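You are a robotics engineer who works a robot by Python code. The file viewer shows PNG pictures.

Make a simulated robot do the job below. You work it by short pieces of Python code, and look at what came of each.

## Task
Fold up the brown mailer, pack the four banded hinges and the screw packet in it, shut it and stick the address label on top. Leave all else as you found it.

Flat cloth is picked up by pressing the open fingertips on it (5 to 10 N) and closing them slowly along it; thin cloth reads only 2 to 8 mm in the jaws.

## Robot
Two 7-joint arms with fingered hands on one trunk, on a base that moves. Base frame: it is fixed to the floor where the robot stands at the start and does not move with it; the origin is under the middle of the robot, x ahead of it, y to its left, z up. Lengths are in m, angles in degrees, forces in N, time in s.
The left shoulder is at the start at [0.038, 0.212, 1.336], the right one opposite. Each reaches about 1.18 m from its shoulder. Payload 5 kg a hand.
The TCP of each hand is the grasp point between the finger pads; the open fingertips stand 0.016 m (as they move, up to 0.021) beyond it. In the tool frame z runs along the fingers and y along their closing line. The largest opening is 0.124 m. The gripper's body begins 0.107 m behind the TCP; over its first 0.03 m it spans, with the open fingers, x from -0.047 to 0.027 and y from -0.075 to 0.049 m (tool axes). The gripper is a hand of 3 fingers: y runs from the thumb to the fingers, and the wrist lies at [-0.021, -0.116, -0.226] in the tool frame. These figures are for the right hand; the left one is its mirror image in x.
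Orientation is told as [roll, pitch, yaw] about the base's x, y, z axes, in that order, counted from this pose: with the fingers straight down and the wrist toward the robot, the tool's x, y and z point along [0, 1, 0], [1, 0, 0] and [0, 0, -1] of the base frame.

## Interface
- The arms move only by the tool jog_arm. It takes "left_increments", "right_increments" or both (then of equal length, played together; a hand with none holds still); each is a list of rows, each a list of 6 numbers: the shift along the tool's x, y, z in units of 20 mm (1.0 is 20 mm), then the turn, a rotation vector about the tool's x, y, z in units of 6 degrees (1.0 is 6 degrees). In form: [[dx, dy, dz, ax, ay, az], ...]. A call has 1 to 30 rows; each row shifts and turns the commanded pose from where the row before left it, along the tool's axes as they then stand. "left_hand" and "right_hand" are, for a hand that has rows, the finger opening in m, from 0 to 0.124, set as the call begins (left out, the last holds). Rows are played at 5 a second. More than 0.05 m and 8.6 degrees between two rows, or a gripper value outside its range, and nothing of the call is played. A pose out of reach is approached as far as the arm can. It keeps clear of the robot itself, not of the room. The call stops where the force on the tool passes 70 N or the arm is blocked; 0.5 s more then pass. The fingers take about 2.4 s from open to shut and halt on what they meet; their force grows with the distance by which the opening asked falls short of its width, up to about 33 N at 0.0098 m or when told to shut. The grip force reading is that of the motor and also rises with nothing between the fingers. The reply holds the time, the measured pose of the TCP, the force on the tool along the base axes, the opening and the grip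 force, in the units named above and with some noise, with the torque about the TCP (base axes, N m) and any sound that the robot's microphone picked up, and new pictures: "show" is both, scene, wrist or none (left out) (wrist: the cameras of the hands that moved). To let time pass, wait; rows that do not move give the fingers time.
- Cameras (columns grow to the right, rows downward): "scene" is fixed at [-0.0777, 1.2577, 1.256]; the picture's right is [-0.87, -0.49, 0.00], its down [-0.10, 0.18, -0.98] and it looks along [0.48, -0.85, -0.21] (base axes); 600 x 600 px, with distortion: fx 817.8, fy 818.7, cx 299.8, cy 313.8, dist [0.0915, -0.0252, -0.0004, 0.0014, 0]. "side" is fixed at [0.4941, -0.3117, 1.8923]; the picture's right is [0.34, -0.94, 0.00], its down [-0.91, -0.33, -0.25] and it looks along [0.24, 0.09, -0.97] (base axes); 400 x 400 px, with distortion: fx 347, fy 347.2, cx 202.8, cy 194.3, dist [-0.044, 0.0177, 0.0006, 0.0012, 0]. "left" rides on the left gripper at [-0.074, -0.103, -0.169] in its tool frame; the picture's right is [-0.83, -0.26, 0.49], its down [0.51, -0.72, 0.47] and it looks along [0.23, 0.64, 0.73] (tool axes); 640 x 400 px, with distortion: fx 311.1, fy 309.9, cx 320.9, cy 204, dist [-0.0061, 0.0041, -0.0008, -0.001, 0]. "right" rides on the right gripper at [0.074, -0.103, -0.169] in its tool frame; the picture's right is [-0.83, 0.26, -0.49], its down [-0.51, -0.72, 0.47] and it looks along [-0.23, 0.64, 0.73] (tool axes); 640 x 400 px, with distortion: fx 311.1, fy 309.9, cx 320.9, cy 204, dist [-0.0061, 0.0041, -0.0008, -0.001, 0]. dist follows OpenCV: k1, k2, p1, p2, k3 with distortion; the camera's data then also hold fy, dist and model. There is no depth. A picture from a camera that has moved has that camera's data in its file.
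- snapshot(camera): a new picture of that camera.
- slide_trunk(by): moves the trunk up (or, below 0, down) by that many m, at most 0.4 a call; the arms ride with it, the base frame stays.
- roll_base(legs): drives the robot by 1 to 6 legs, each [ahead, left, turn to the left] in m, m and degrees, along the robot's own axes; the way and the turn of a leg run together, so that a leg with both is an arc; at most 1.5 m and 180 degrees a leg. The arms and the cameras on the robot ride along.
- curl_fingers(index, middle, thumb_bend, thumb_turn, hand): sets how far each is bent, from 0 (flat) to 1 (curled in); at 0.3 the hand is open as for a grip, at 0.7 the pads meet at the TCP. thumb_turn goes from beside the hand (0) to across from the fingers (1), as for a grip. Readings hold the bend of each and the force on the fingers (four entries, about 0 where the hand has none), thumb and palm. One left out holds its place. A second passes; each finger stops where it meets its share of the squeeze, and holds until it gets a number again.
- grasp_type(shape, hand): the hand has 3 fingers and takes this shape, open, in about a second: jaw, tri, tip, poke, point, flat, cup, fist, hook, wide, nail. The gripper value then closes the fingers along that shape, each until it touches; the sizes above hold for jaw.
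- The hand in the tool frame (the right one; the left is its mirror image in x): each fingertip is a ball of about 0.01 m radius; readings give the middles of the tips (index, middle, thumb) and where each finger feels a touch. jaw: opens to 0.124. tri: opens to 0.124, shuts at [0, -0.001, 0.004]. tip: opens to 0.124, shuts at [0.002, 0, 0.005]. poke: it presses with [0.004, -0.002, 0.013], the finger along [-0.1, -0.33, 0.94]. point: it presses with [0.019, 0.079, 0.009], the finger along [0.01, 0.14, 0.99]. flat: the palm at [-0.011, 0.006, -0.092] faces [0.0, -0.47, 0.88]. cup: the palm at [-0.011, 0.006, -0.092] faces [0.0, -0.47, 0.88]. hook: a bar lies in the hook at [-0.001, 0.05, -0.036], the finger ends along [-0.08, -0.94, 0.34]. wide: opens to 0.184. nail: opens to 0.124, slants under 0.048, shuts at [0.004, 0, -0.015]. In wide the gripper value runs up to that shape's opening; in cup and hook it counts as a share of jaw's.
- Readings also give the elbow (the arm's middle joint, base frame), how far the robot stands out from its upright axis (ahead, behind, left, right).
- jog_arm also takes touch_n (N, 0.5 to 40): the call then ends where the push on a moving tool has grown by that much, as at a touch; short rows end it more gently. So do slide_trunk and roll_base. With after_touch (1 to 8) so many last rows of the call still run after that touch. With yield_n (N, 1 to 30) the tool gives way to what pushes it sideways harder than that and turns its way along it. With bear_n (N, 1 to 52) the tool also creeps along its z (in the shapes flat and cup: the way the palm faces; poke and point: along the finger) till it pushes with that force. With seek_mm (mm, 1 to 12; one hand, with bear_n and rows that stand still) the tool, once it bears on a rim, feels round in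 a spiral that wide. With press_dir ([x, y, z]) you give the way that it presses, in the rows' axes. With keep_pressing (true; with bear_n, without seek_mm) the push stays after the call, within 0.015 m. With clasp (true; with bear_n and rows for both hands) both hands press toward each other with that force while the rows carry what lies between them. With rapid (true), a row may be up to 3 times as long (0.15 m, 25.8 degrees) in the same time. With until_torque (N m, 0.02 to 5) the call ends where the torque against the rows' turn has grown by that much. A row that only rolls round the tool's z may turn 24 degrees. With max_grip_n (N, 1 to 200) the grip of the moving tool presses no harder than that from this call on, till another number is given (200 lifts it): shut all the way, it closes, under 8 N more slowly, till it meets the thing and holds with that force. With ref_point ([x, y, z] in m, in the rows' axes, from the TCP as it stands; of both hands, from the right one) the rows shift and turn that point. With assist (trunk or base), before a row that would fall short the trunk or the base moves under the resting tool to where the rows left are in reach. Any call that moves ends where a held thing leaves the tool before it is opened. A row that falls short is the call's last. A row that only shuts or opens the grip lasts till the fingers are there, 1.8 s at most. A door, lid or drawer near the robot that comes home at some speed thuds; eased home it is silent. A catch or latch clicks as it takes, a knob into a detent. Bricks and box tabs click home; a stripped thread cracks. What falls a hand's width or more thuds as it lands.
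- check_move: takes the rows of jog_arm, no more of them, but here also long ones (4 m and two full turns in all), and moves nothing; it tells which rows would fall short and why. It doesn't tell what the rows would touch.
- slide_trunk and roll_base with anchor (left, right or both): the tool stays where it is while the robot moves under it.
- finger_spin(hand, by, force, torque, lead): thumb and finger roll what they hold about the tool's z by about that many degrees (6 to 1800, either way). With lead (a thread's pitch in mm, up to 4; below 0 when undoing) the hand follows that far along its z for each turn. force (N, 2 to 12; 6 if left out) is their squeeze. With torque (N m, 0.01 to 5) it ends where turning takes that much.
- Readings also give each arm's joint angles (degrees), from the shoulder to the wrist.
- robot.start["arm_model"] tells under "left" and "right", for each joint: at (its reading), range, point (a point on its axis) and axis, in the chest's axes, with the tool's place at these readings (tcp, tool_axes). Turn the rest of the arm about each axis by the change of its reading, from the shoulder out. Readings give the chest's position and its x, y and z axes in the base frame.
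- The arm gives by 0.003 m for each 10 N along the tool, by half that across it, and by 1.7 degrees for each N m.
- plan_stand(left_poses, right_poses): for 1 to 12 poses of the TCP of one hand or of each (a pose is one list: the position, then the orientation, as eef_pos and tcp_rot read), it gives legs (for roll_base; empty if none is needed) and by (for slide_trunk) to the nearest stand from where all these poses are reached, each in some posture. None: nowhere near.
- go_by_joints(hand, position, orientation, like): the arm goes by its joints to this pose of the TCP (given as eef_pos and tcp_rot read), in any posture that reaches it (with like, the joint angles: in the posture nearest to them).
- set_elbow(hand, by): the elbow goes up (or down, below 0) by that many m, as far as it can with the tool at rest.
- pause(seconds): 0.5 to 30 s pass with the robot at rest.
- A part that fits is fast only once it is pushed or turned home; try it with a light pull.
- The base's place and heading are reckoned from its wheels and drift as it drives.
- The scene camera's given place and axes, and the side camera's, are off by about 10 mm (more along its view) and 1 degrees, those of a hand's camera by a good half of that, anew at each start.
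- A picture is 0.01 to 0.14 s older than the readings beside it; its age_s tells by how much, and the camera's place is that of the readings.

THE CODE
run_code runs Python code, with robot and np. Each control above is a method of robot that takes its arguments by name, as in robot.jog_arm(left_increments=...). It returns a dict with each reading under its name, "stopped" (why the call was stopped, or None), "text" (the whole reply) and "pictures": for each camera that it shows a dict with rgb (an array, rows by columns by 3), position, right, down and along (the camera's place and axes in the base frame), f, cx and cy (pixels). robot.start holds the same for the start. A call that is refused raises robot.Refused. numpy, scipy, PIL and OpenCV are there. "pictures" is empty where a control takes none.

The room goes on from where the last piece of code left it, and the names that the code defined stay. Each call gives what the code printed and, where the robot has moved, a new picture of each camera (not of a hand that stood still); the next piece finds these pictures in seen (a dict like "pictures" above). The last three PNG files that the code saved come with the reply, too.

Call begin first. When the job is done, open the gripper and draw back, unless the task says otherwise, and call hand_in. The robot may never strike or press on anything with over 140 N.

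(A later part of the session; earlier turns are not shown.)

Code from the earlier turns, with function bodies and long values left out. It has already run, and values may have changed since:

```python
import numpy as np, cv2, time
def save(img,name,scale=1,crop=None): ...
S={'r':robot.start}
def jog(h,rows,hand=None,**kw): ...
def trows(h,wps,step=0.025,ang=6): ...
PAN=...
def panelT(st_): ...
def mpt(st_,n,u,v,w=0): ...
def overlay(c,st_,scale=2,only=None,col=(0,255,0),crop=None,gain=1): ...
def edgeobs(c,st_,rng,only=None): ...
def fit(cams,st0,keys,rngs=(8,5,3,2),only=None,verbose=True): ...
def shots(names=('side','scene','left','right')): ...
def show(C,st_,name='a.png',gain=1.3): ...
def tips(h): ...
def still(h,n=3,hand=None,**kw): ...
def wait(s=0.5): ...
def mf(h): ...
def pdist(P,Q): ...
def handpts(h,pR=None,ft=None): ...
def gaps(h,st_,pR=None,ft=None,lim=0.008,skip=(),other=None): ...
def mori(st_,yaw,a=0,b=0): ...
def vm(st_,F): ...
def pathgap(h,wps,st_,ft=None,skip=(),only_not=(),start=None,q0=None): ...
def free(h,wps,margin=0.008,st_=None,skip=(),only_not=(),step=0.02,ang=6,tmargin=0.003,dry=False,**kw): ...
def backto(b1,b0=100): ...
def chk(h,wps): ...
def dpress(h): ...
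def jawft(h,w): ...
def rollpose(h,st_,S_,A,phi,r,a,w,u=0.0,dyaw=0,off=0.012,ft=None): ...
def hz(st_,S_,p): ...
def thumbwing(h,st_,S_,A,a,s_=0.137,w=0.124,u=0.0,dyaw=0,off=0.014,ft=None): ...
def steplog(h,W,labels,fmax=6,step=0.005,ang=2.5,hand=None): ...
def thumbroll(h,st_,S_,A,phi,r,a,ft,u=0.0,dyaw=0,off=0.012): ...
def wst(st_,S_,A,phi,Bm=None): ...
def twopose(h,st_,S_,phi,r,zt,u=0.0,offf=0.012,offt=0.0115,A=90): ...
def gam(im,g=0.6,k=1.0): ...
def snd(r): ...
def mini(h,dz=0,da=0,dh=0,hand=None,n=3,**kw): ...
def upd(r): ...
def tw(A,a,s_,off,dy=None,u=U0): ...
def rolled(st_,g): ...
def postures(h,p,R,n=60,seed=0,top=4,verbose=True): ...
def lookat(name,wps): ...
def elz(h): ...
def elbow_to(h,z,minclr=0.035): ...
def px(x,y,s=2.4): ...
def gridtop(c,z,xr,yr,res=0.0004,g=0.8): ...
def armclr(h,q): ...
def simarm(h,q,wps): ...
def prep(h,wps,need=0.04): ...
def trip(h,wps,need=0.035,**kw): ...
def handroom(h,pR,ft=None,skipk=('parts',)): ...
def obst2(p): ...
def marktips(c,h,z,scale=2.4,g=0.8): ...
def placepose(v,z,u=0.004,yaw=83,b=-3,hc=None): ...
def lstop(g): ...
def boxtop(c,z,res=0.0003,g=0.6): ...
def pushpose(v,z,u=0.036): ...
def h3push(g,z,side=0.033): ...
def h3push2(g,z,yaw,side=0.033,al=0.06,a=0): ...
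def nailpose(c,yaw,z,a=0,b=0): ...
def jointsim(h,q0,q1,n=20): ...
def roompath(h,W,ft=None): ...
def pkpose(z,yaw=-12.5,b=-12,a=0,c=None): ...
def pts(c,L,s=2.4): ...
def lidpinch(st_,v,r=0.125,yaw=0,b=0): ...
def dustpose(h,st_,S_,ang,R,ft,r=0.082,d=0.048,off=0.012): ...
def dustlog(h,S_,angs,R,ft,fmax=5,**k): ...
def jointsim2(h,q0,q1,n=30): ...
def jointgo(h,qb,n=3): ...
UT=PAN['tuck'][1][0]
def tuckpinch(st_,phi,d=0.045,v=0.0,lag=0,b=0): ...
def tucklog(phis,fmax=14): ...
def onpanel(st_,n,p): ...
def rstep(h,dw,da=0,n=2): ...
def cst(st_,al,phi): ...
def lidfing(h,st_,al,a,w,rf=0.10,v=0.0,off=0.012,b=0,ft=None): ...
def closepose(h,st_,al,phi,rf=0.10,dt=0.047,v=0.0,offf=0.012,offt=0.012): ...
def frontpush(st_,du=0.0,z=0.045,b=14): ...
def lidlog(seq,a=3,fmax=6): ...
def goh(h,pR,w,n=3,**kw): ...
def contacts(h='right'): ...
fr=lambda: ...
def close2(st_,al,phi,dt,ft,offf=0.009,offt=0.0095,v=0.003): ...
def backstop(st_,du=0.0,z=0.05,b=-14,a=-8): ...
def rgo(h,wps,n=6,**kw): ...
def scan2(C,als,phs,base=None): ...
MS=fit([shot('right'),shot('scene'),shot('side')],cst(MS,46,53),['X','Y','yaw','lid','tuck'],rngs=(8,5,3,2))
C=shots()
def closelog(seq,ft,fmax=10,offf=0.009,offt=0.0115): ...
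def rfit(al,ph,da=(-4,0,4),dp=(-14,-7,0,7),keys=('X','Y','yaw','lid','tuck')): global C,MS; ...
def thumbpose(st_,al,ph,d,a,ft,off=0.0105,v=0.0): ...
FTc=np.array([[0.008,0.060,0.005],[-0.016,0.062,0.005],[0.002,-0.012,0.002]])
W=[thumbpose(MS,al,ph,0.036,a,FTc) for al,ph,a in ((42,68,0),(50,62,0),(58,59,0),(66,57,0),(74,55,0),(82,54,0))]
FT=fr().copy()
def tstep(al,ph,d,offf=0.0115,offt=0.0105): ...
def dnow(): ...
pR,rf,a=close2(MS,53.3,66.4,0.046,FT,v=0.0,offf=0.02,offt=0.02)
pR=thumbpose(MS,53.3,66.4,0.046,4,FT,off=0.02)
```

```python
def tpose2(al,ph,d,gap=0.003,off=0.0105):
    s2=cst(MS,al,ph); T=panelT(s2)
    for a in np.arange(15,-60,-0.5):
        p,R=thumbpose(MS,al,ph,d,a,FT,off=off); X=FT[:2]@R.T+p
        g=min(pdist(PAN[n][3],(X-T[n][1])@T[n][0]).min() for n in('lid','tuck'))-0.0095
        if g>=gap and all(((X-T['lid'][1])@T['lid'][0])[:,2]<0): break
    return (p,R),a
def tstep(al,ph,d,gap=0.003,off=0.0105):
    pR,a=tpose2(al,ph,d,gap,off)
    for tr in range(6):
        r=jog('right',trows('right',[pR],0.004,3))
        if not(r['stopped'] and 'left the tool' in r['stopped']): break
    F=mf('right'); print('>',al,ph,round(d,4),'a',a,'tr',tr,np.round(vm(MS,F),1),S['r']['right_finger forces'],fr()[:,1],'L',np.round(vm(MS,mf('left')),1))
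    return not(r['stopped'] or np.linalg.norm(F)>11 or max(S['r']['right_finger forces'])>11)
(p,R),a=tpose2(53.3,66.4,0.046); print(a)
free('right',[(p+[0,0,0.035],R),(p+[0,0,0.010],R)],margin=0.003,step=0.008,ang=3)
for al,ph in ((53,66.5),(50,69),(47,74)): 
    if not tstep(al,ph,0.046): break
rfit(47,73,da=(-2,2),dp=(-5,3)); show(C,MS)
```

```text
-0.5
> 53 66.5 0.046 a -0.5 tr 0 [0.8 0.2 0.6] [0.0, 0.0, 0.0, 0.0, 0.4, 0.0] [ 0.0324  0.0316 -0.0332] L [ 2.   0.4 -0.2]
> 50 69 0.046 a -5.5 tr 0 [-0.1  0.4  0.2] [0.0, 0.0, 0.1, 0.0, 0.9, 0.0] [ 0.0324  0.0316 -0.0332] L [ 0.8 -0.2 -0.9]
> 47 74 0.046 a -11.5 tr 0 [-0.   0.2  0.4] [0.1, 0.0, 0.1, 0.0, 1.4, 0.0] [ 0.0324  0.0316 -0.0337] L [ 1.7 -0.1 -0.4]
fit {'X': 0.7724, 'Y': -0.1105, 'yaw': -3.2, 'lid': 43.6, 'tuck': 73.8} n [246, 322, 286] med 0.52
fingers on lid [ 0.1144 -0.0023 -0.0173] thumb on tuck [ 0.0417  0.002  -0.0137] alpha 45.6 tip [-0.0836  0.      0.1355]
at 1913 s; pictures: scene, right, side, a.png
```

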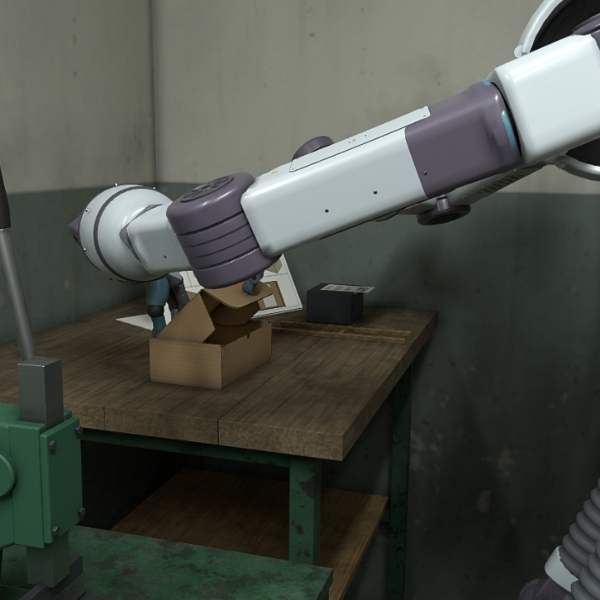

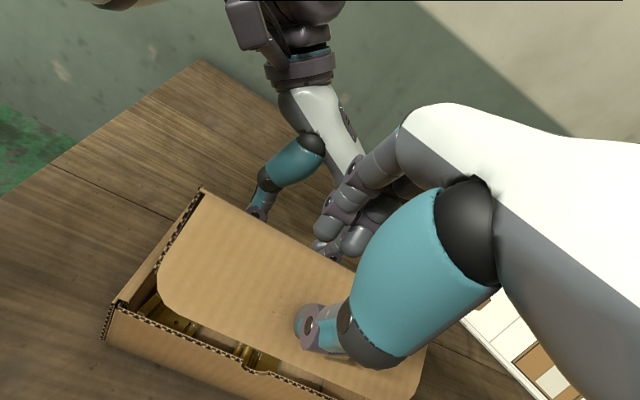

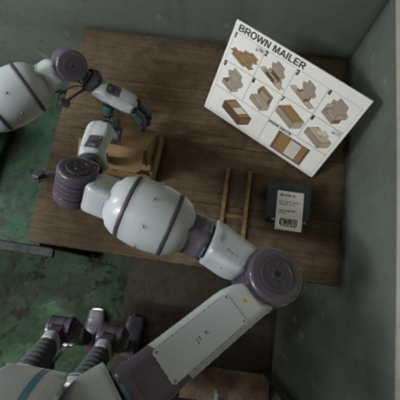

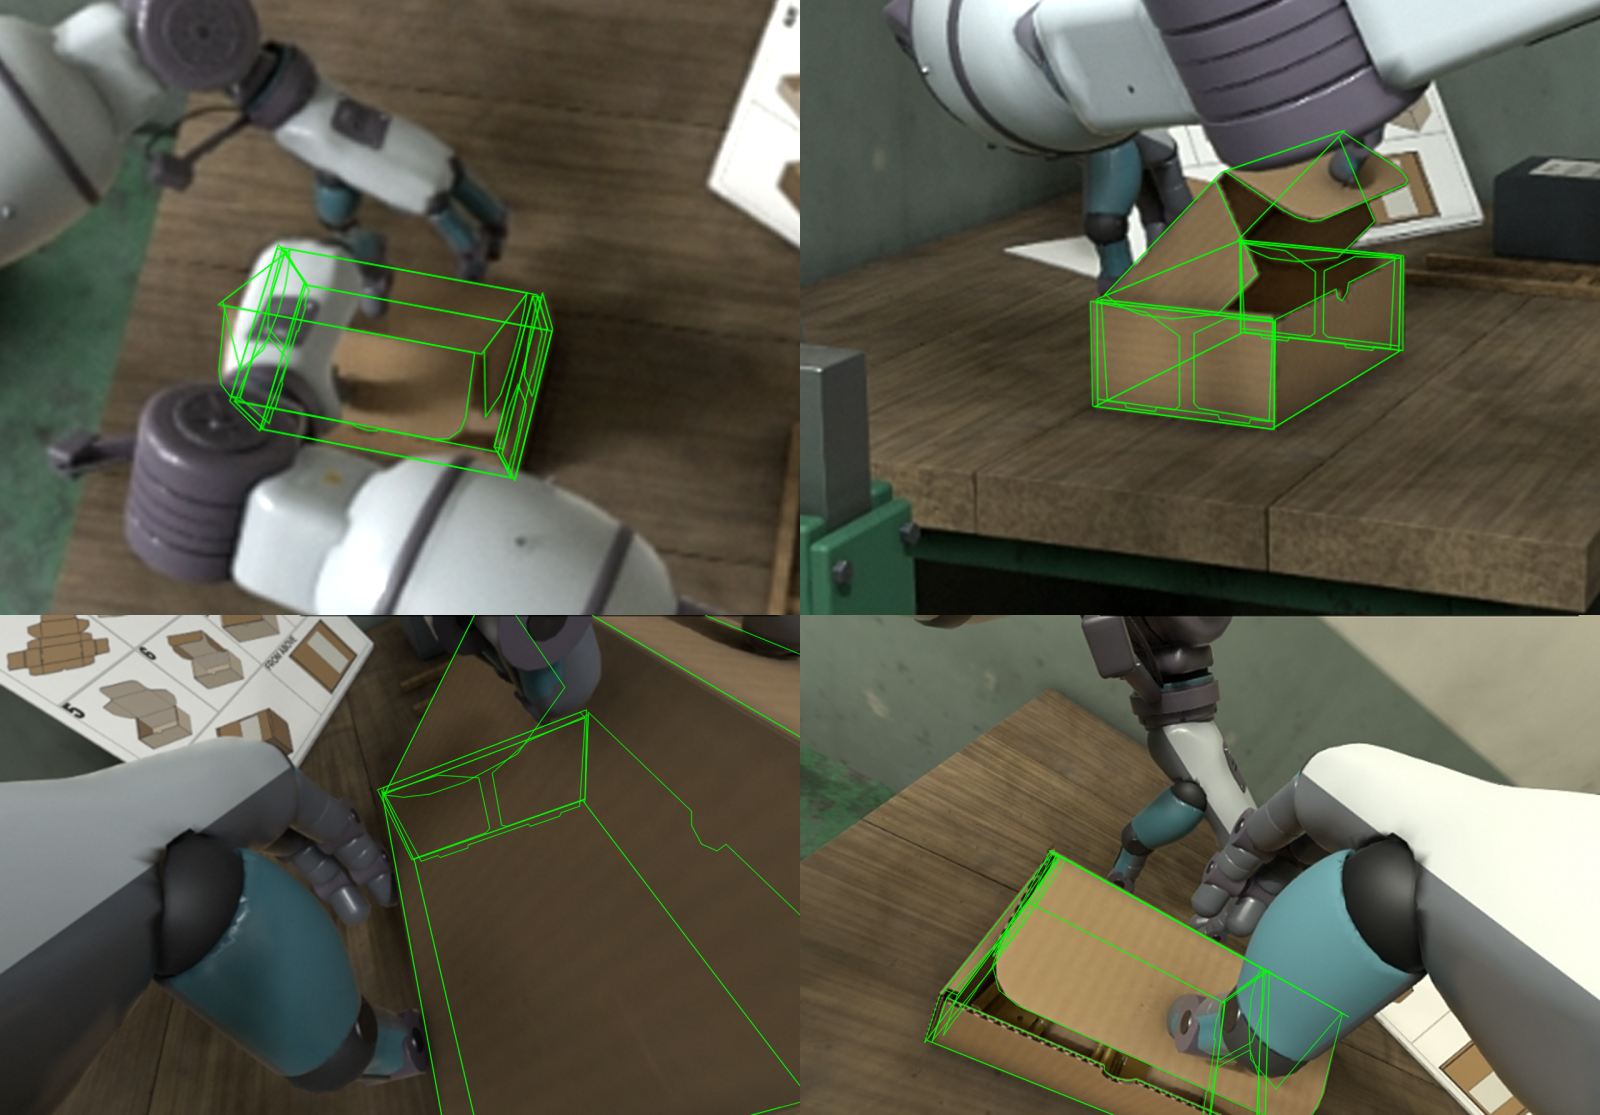

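```python
def offnow(): return float(np.clip(-onpanel(MS,'tuck',tips('right')[2])[2],0.0095,0.014))
for al,ph in ((44.5,81),(43,88),(41.5,94),(40,100)):
    ok=tstep(al,ph,dnow(),off=offnow())
    rfit(al,ph,da=(-2,1),dp=(-7,0))
    if not ok or dnow()>0.056 or dnow()<0.028 or abs(MS['tuck']-ph)>10: break
show(C,MS)
```

```text
> 44.5 81 0.0417 a -10.5 tr 0 [-1.5  1.4  0.8] [0.0, 0.1, 0.0, 0.0, 1.5, 0.0] [ 0.0324  0.0316 -0.0333] L [ 2.  -0.2  0.9]
fit {'X': 0.7732, 'Y': -0.1116, 'yaw': -3.2, 'lid': 46.3, 'tuck': 76.2} n [264, 335, 270] med 0.46
fingers on lid [ 0.1093 -0.0044 -0.0149] thumb on tuck [ 0.041   0.0006 -0.0114] alpha 42.9 tip [-0.0848  0.      0.1262]
> 43 88 0.041 a -14.5 tr 0 [-2.7  0.   2.5] [0.0, 0.0, 0.0, 0.1, 3.1, 0.0] [ 0.0324  0.0316 -0.0322] L [ 1.2 -0.  -0.4]
fit {'X': 0.7728, 'Y': -0.1108, 'yaw': -3.3, 'lid': 47.2, 'tuck': 86.6} n [241, 336, 279] med 0.47
fingers on lid [ 0.1029 -0.0036 -0.0155] thumb on tuck [ 0.038  -0.0001 -0.009 ] alpha 41.9 tip [-0.0779  0.      0.1144]
> 41.5 94 0.038 a -13.0 tr 0 [-2.2  1.   1.6] [0.0, 0.0, 0.1, 0.1, 3.6, 0.1] [ 0.0324  0.0316 -0.0343] L [ 1.3 -0.8 -0.2]
fit {'X': 0.7721, 'Y': -0.1105, 'yaw': -3.4, 'lid': 47.4, 'tuck': 93.6} n [252, 331, 278] med 0.46
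fingers on lid [ 0.0941 -0.0036 -0.0134] thumb on tuck [ 0.0388  0.0002 -0.0089] alpha 41.8 tip [-0.0719 -0.      0.1086]
> 40 100 0.0388 a -16.5 tr 0 [-2.9  0.6  2. ] [0.0, 0.0, 0.0, 0.0, 4.1, 0.0] [ 0.0324  0.0316 -0.0332] L [ 0.3  0.9 -0.6]
fit {'X': 0.7721, 'Y': -0.1111, 'yaw': -3.1, 'lid': 49.5, 'tuck': 97.4} n [245, 316, 294] med 0.40
fingers on lid [ 0.0926 -0.0038 -0.0128] thumb on tuck [ 0.0397  0.001  -0.0075] alpha 39.7 tip [-0.0694  0.      0.101 ]
at 1916 s; pictures: scene, right, side, a.png
```

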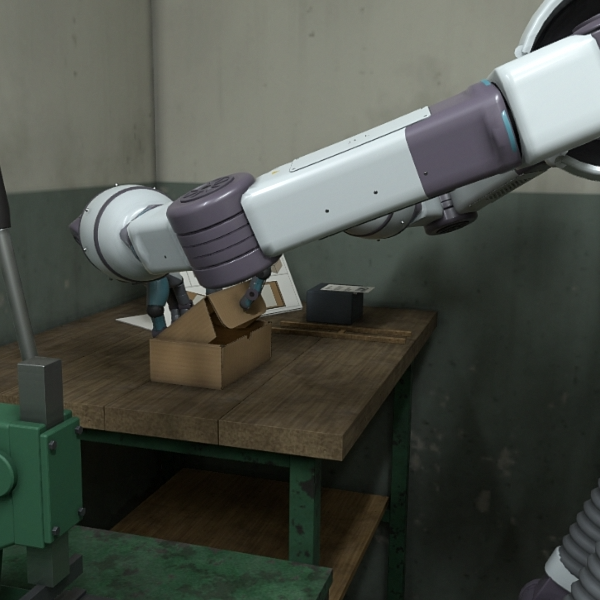

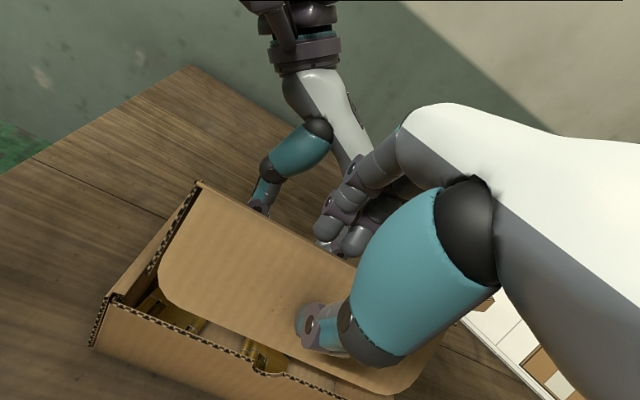

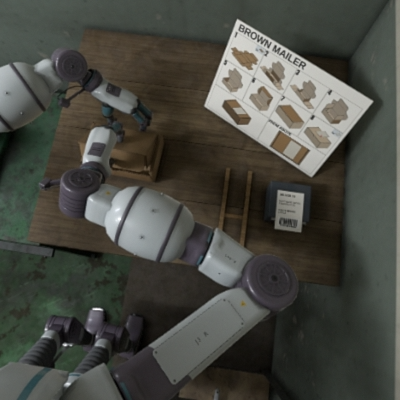

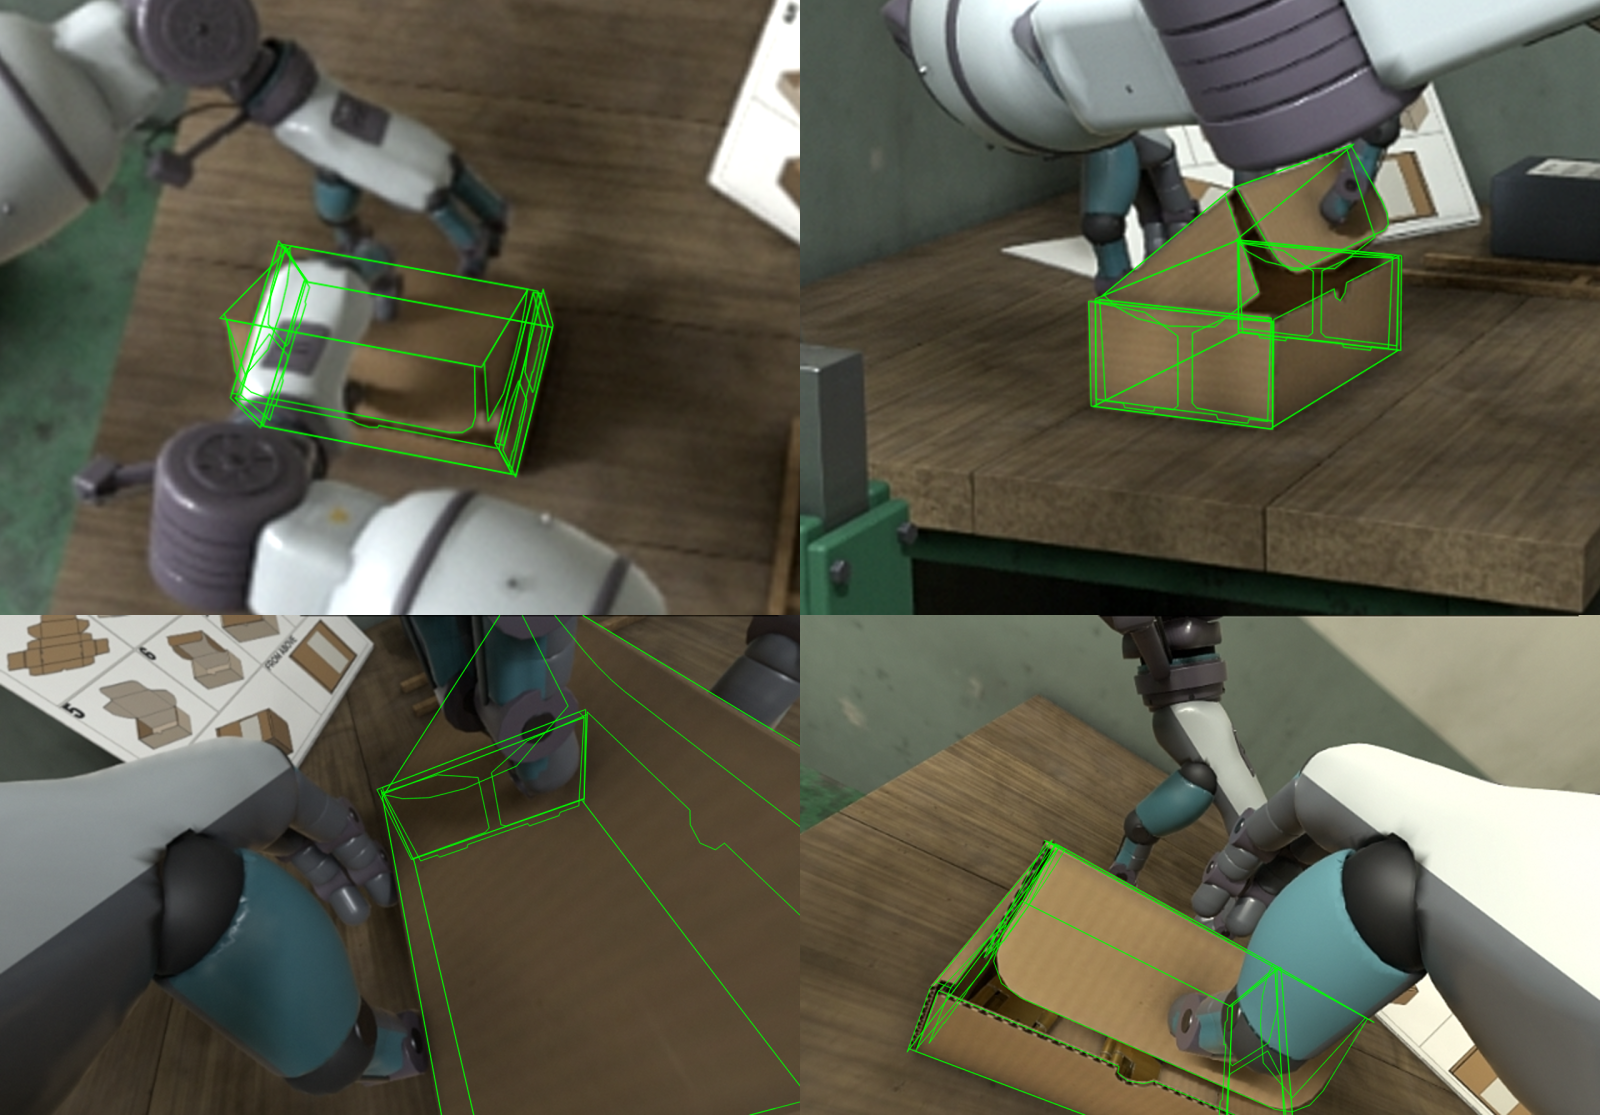

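```python
def offnow(): return float(np.clip(-onpanel(MS,'tuck',tips('right')[2])[2],0.007,0.014))
for al,ph in ((38,102.5),(36,106.5),(33.5,107.5)):
    ok=tstep(al,ph,dnow(),off=offnow())
    rfit(al,ph,da=(-2,1),dp=(-5,0))
    if not ok or dnow()>0.056 or dnow()<0.028 or abs(MS['tuck']-ph)>7: break
save(overlay(C['right'],MS,4,only=['tuck','front'],crop=(60,150,420,400)),'a.png'); save(overlay(C['scene'],MS,8,only=['tuck','front'],crop=(140,270,300,400),gain=1.5),'b.png'); save(gam(C['side']['rgb'][125:215,70:180],0.7),'c.png',10)
```

```text
> 38 102.5 0.0397 a -19.0 tr 0 [-3.3 -0.2  3.2] [0.0, 0.1, 0.1, 0.0, 4.2, 0.1] [ 0.0324  0.0316 -0.0332] L [ 1.5 -1.   0.1]
fit {'X': 0.7715, 'Y': -0.1098, 'yaw': -3.4, 'lid': 51.6, 'tuck': 102.1} n [237, 314, 311] med 0.41
fingers on lid [ 0.0906 -0.0045 -0.0134] thumb on tuck [ 0.0393 -0.0001 -0.0082] alpha 37.5 tip [-0.0654 -0.      0.0934]
> 36 106.5 0.0393 a -20.5 tr 0 [-3.7  0.5  2.3] [0.1, 0.0, 0.0, 0.1, 4.4, 0.0] [ 0.0324  0.0316 -0.0339] L [ 2.1 -0.6  0.7]
fit {'X': 0.7719, 'Y': -0.1114, 'yaw': -3.2, 'lid': 53.7, 'tuck': 107.5} n [240, 307, 321] med 0.37
fingers on lid [ 0.0862 -0.0043 -0.0141] thumb on tuck [ 0.0386 -0.0008 -0.0086] alpha 35.4 tip [-0.0601 -0.      0.0864]
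> 33.5 107.5 0.0386 a -22.5 tr 0 [-3.4  0.6  2. ] [0.0, 0.1, 0.1, 0.0, 4.2, 0.1] [ 0.0324  0.0316 -0.0331] L [2. 0. 0.]
fit {'X': 0.7726, 'Y': -0.1106, 'yaw': -3.3, 'lid': 55.9, 'tuck': 108.4} n [241, 308, 318] med 0.46
fingers on lid [ 0.0865 -0.0037 -0.0142] thumb on tuck [ 0.0382  0.0002 -0.0087] alpha 33.3 tip [-0.0594 -0.      0.0815]
at 1919 s; pictures: scene, right, side, a.png, b.png, c.png
```

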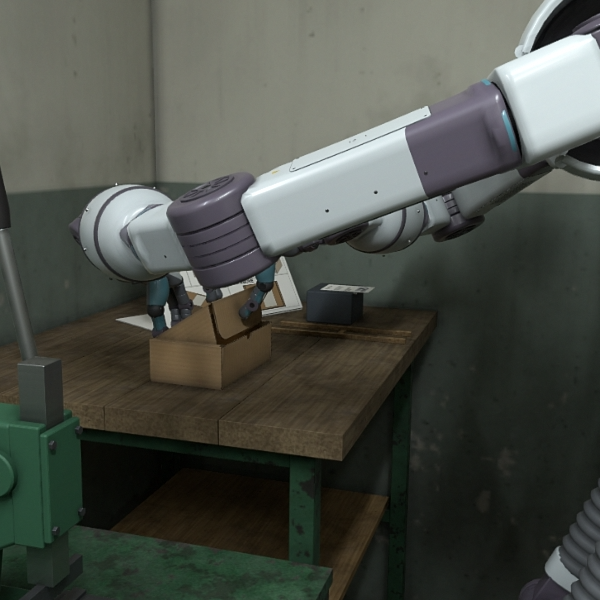

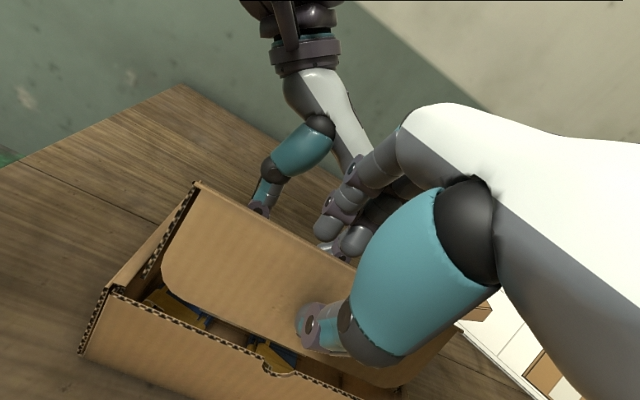

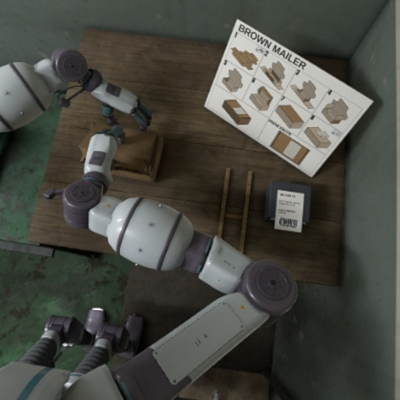

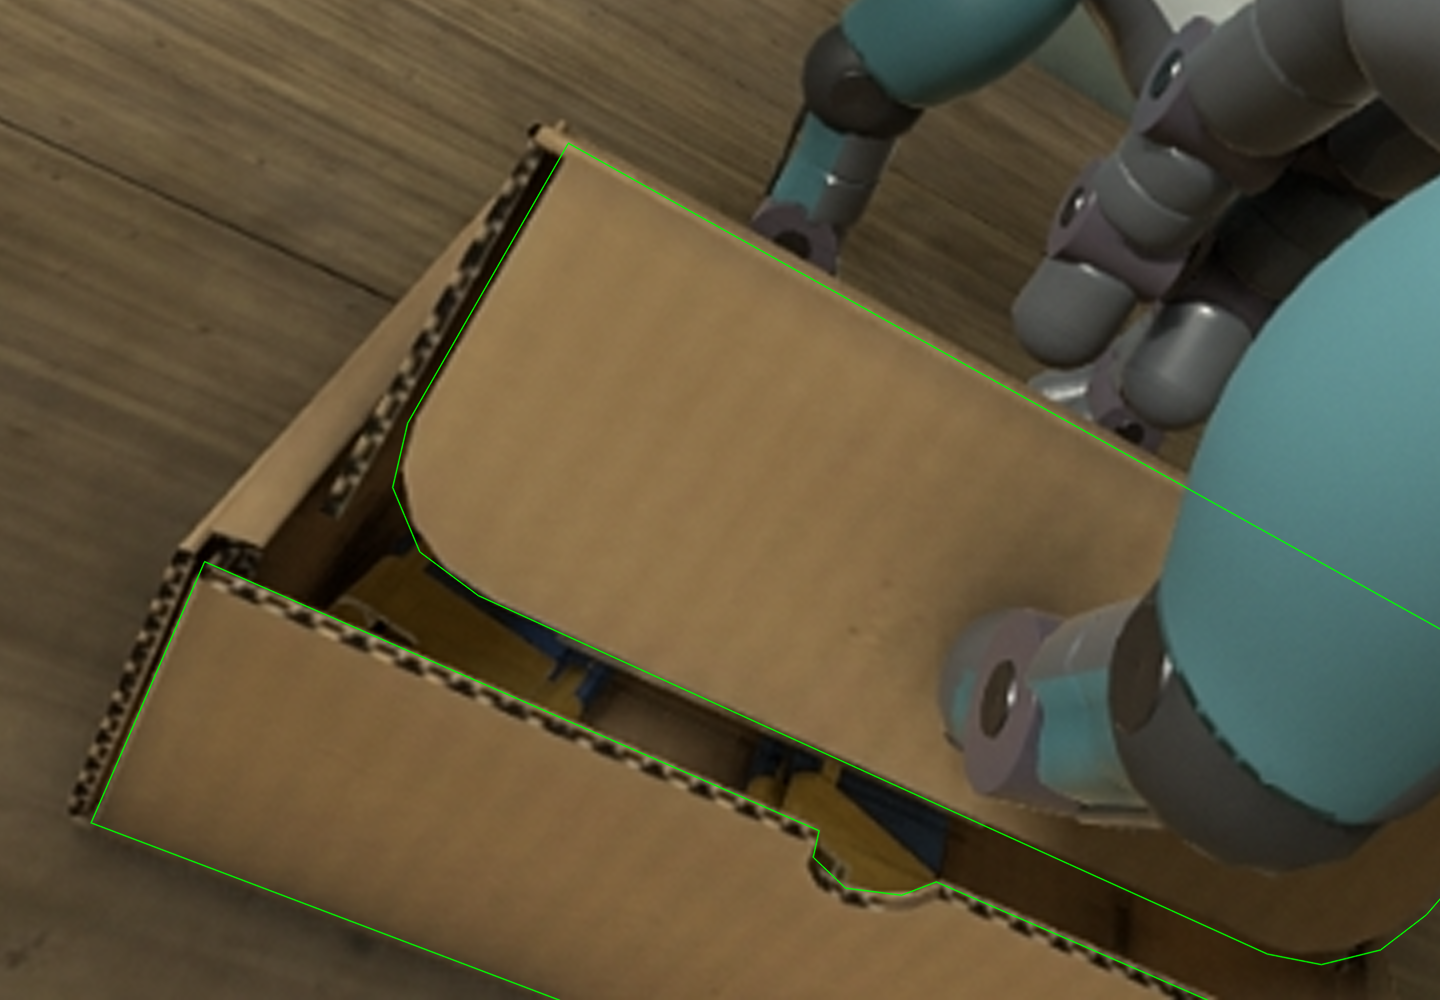

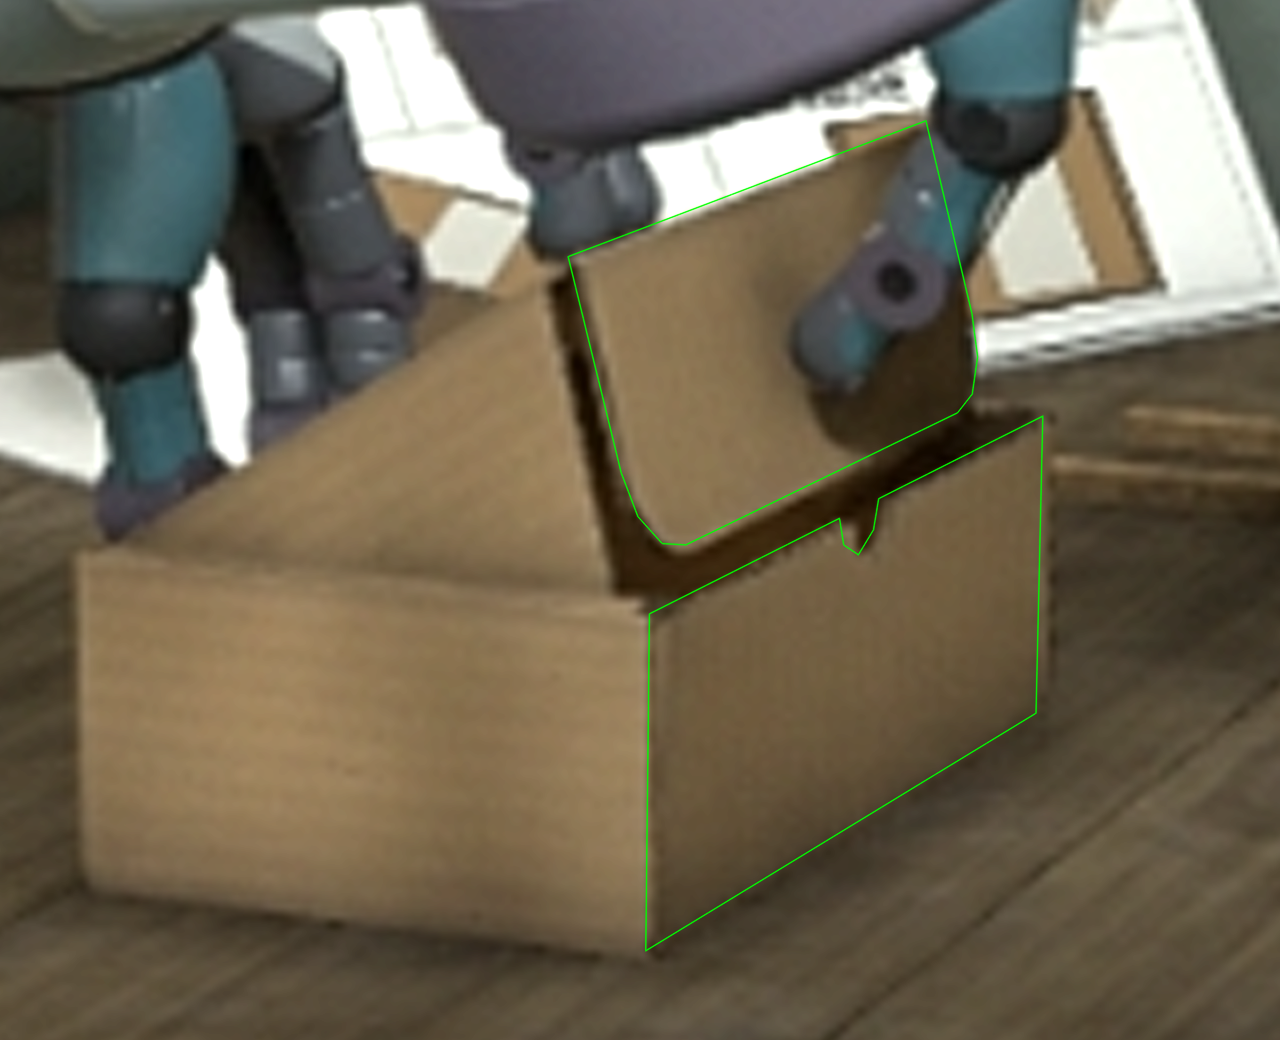

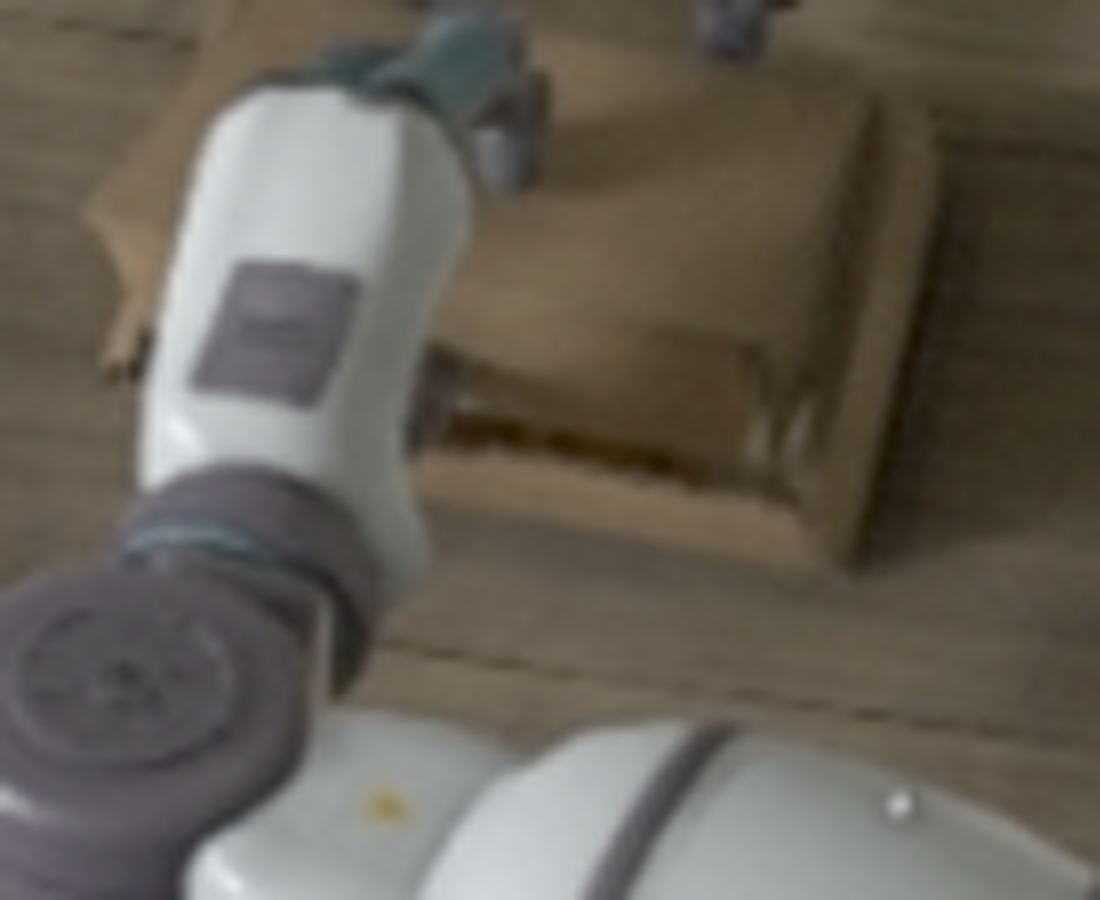

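```python
for al,ph in ((31,107.5),(28.5,107),(26,106),(24,105)):
    ok=tstep(al,ph,dnow(),off=offnow(),gap=0.002)
    C=shots(); MS=fit([C['right'],C['scene'],C['side']],cst(MS,al,ph),['X','Y','yaw','lid','tuck'],rngs=(5,3,2)); contacts()
    if not ok or dnow()>0.05 or dnow()<0.028 or abs(MS['tuck']-ph)>7: break
save(gam(C['right']['rgb'][130:400,40:420],0.8),'a.png',4); save(gam(C['scene']['rgb'][270:400,140:300],0.7),'b.png',8)
```

```text
> 31 107.5 0.0382 a -22.5 tr 0 [-4.2 -0.   2.1] [0.0, 0.0, 0.0, 0.1, 4.1, 0.1] [ 0.0324  0.0316 -0.0331] L [2.  1.2 0.2]
fit {'X': 0.7729, 'Y': -0.1109, 'yaw': -3.4, 'lid': 59.0, 'tuck': 111.0} n [261, 308, 313] med 0.40
fingers on lid [ 0.0834 -0.0038 -0.0141] thumb on tuck [ 0.0359 -0.0001 -0.0095] alpha 30.1 tip [-0.0566  0.      0.0741]
> 28.5 107 0.0359 a -22.5 tr 0 [-3.1  0.5  0.2] [0.0, 0.0, 0.0, 0.0, 2.9, 0.0] [ 0.0324  0.0316 -0.0324] L [ 2.   0.2 -0.2]
fit {'X': 0.7724, 'Y': -0.1103, 'yaw': -3.1, 'lid': 61.2, 'tuck': 109.0} n [257, 265, 337] med 0.35
fingers on lid [ 0.0828 -0.0042 -0.0109] thumb on tuck [ 0.0368  0.0006 -0.0094] alpha 27.9 tip [-0.0587 -0.      0.0698]
> 26 106 0.0368 a -26.0 tr 0 [-2.3  0.2  1.7] [0.1, 0.1, 0.0, 0.0, 2.8, 0.0] [ 0.0324  0.0316 -0.034 ] L [ 1.8  0.2 -0.3]
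fit {'X': 0.7718, 'Y': -0.1105, 'yaw': -3.2, 'lid': 62.9, 'tuck': 106.2} n [230, 252, 329] med 0.40
fingers on lid [ 0.0848 -0.0037 -0.0118] thumb on tuck [ 0.0385  0.0005 -0.0093] alpha 26.2 tip [-0.0617 -0.      0.0665]
> 24 105 0.0385 a -30.5 tr 0 [-2.9 -0.6  1.7] [0.0, 0.0, 0.1, 0.0, 2.5, 0.0] [ 0.0324  0.0316 -0.032 ] L [1.9 0.8 2.1]
fit {'X': 0.7721, 'Y': -0.1106, 'yaw': -3.7, 'lid': 63.9, 'tuck': 107.3} n [159, 254, 330] med 0.55
fingers on lid [ 0.0882 -0.0028 -0.0107] thumb on tuck [ 0.0398  0.0009 -0.0103] alpha 25.2 tip [-0.0603 -0.      0.0642]
at 1922 s; pictures: scene, right, side, a.png, b.png
```

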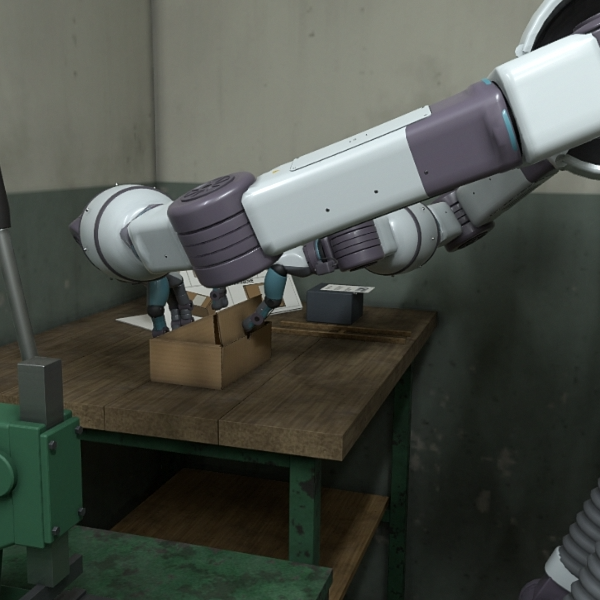

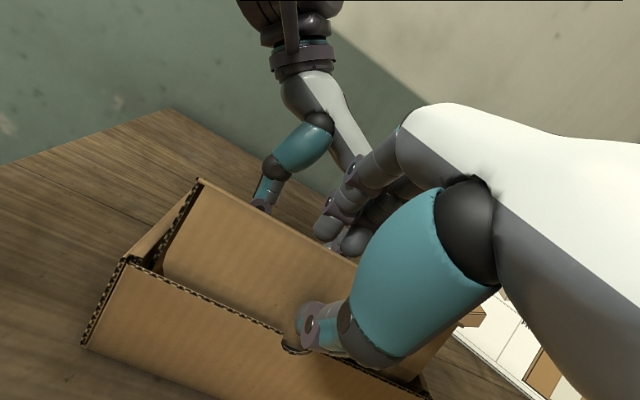

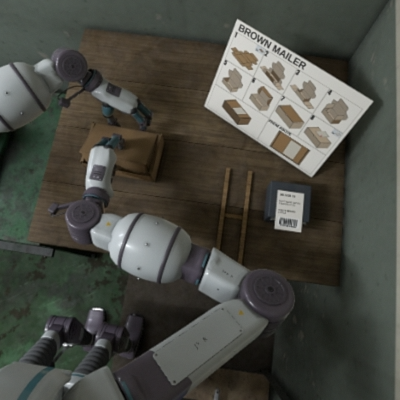

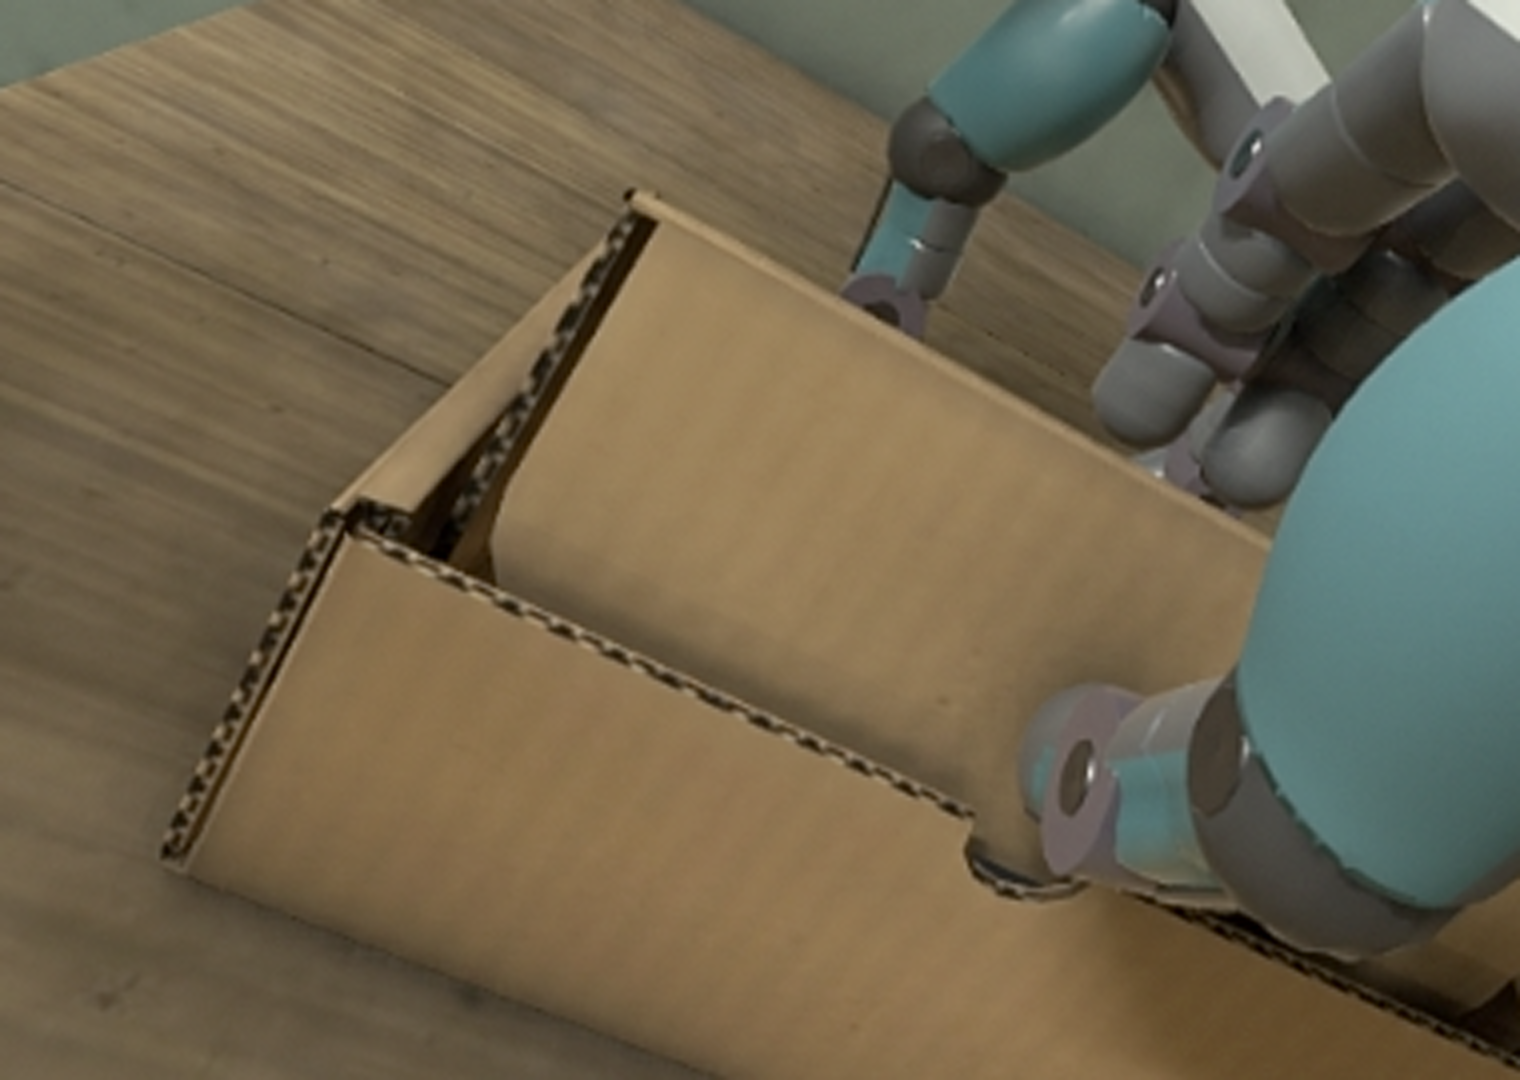

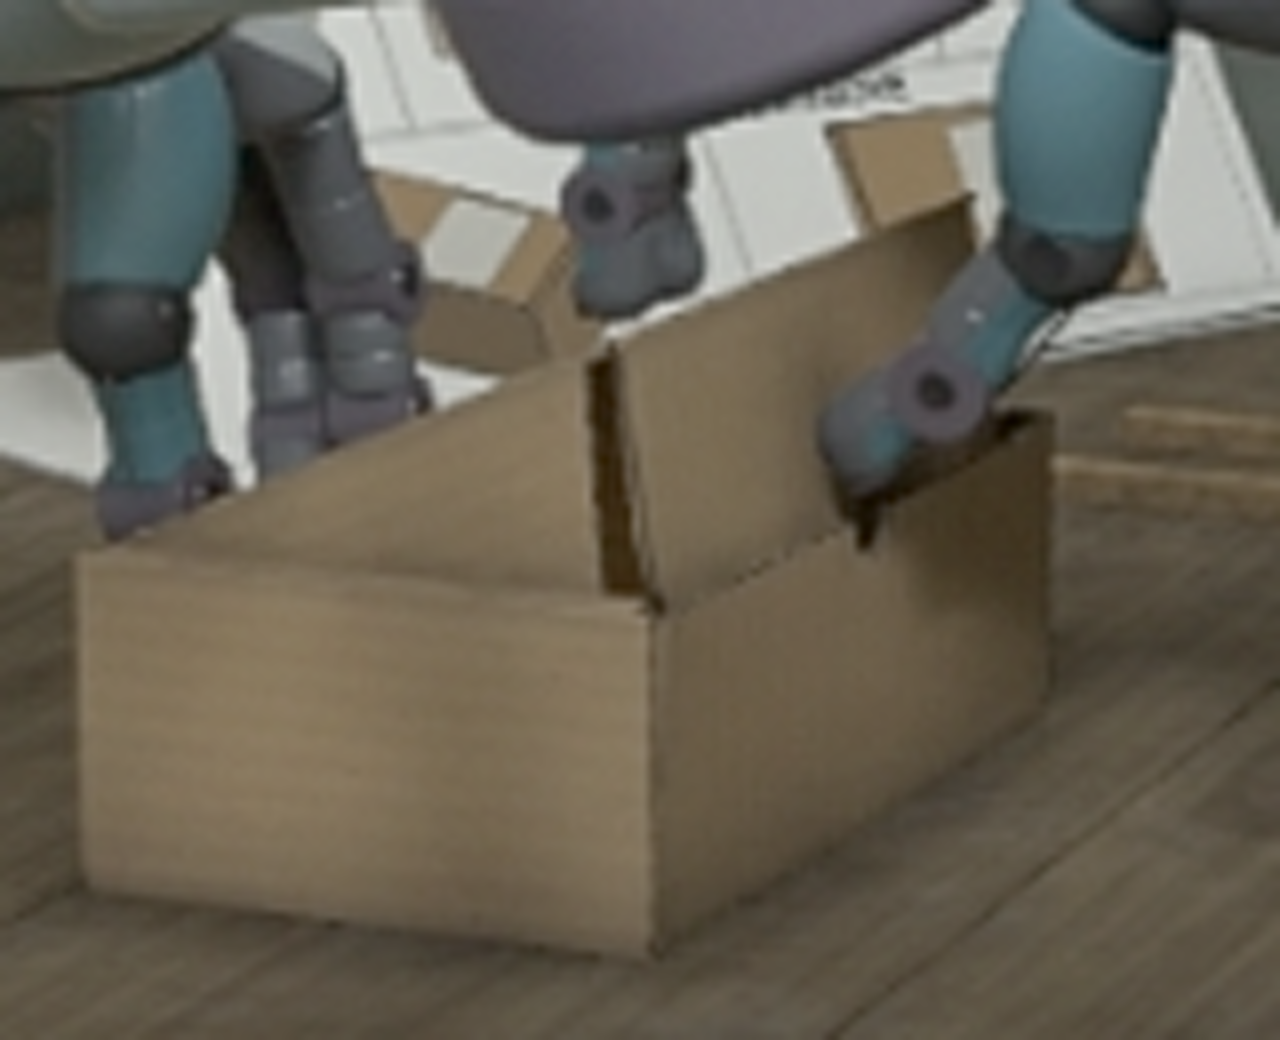

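```python
def fstep(al,a,rf=0.089,off=0.0105,**kw):
    pR=lidfing('right',MS,al,a,None,rf=rf,v=-0.003,off=off,ft=FT)
    for tr in range(6):
        r=jog('right',trows('right',[pR],0.003,2.5),**kw)
        if not(r['stopped'] and 'left the tool' in r['stopped']): break
    F=mf('right'); print('>',al,a,'tr',tr,np.round(vm(MS,F),1),S['r']['right_finger forces'],'L',np.round(vm(MS,mf('left')),1),r['stopped'])
    return not(r['stopped'] or np.linalg.norm(F)>8 or max(S['r']['right_finger forces'])>9)
for al,a in ((23.5,-26),(22.5,-19),(21,-12),(18,-5),(14,0),(10,3)):
    if not fstep(al,a): break
C=shots(); MS=fit([C['right'],C['scene'],C['side']],cst(MS,10,98),['X','Y','yaw','lid','tuck','front'],rngs=(6,4,2)); contacts(); show(C,MS)
```

```text
> 23.5 -26 tr 0 [ 0.7 -0.9  1.5] [0.4, 0.4, 0.0, 0.0, 0.7, 0.0] L [0.8 0.4 0.8] None
> 22.5 -19 tr 0 [ 1.1 -0.2  2.6] [0.2, 1.7, 0.0, 0.0, 0.0, 0.0] L [1.2 0.4 1.2] None
> 21 -12 tr 0 [ 0.4 -0.5  2.6] [0.0, 2.6, 0.0, 0.0, 0.1, 0.1] L [0.7 0.1 1.7] None
> 18 -5 tr 0 [0.9 0.5 1.9] [0.0, 1.8, 0.0, 0.0, 0.0, 0.0] L [ 1.1 -0.5  0.2] None
> 14 0 tr 0 [ 0.4 -0.8  1.8] [0.1, 2.3, 0.1, 0.0, 0.0, 0.0] L [1.3 0.2 1.1] None
> 10 3 tr 0 [0.4 0.9 1.5] [1.6, 0.0, 0.1, 0.1, 0.0, 0.0] L [1.7 0.3 0.4] None
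fit {'X': 0.7722, 'Y': -0.1105, 'yaw': -3.0, 'lid': 79.8, 'tuck': 100.1, 'front': 89.7} n [239, 289, 209] med 0.27
fingers on lid [ 0.092  -0.0019 -0.0108] thumb on tuck [-0.0098  0.0018 -0.0261] alpha 9.4 tip [-0.0607  0.      0.0298]
at 1928 s; pictures: scene, right, side, a.png
```

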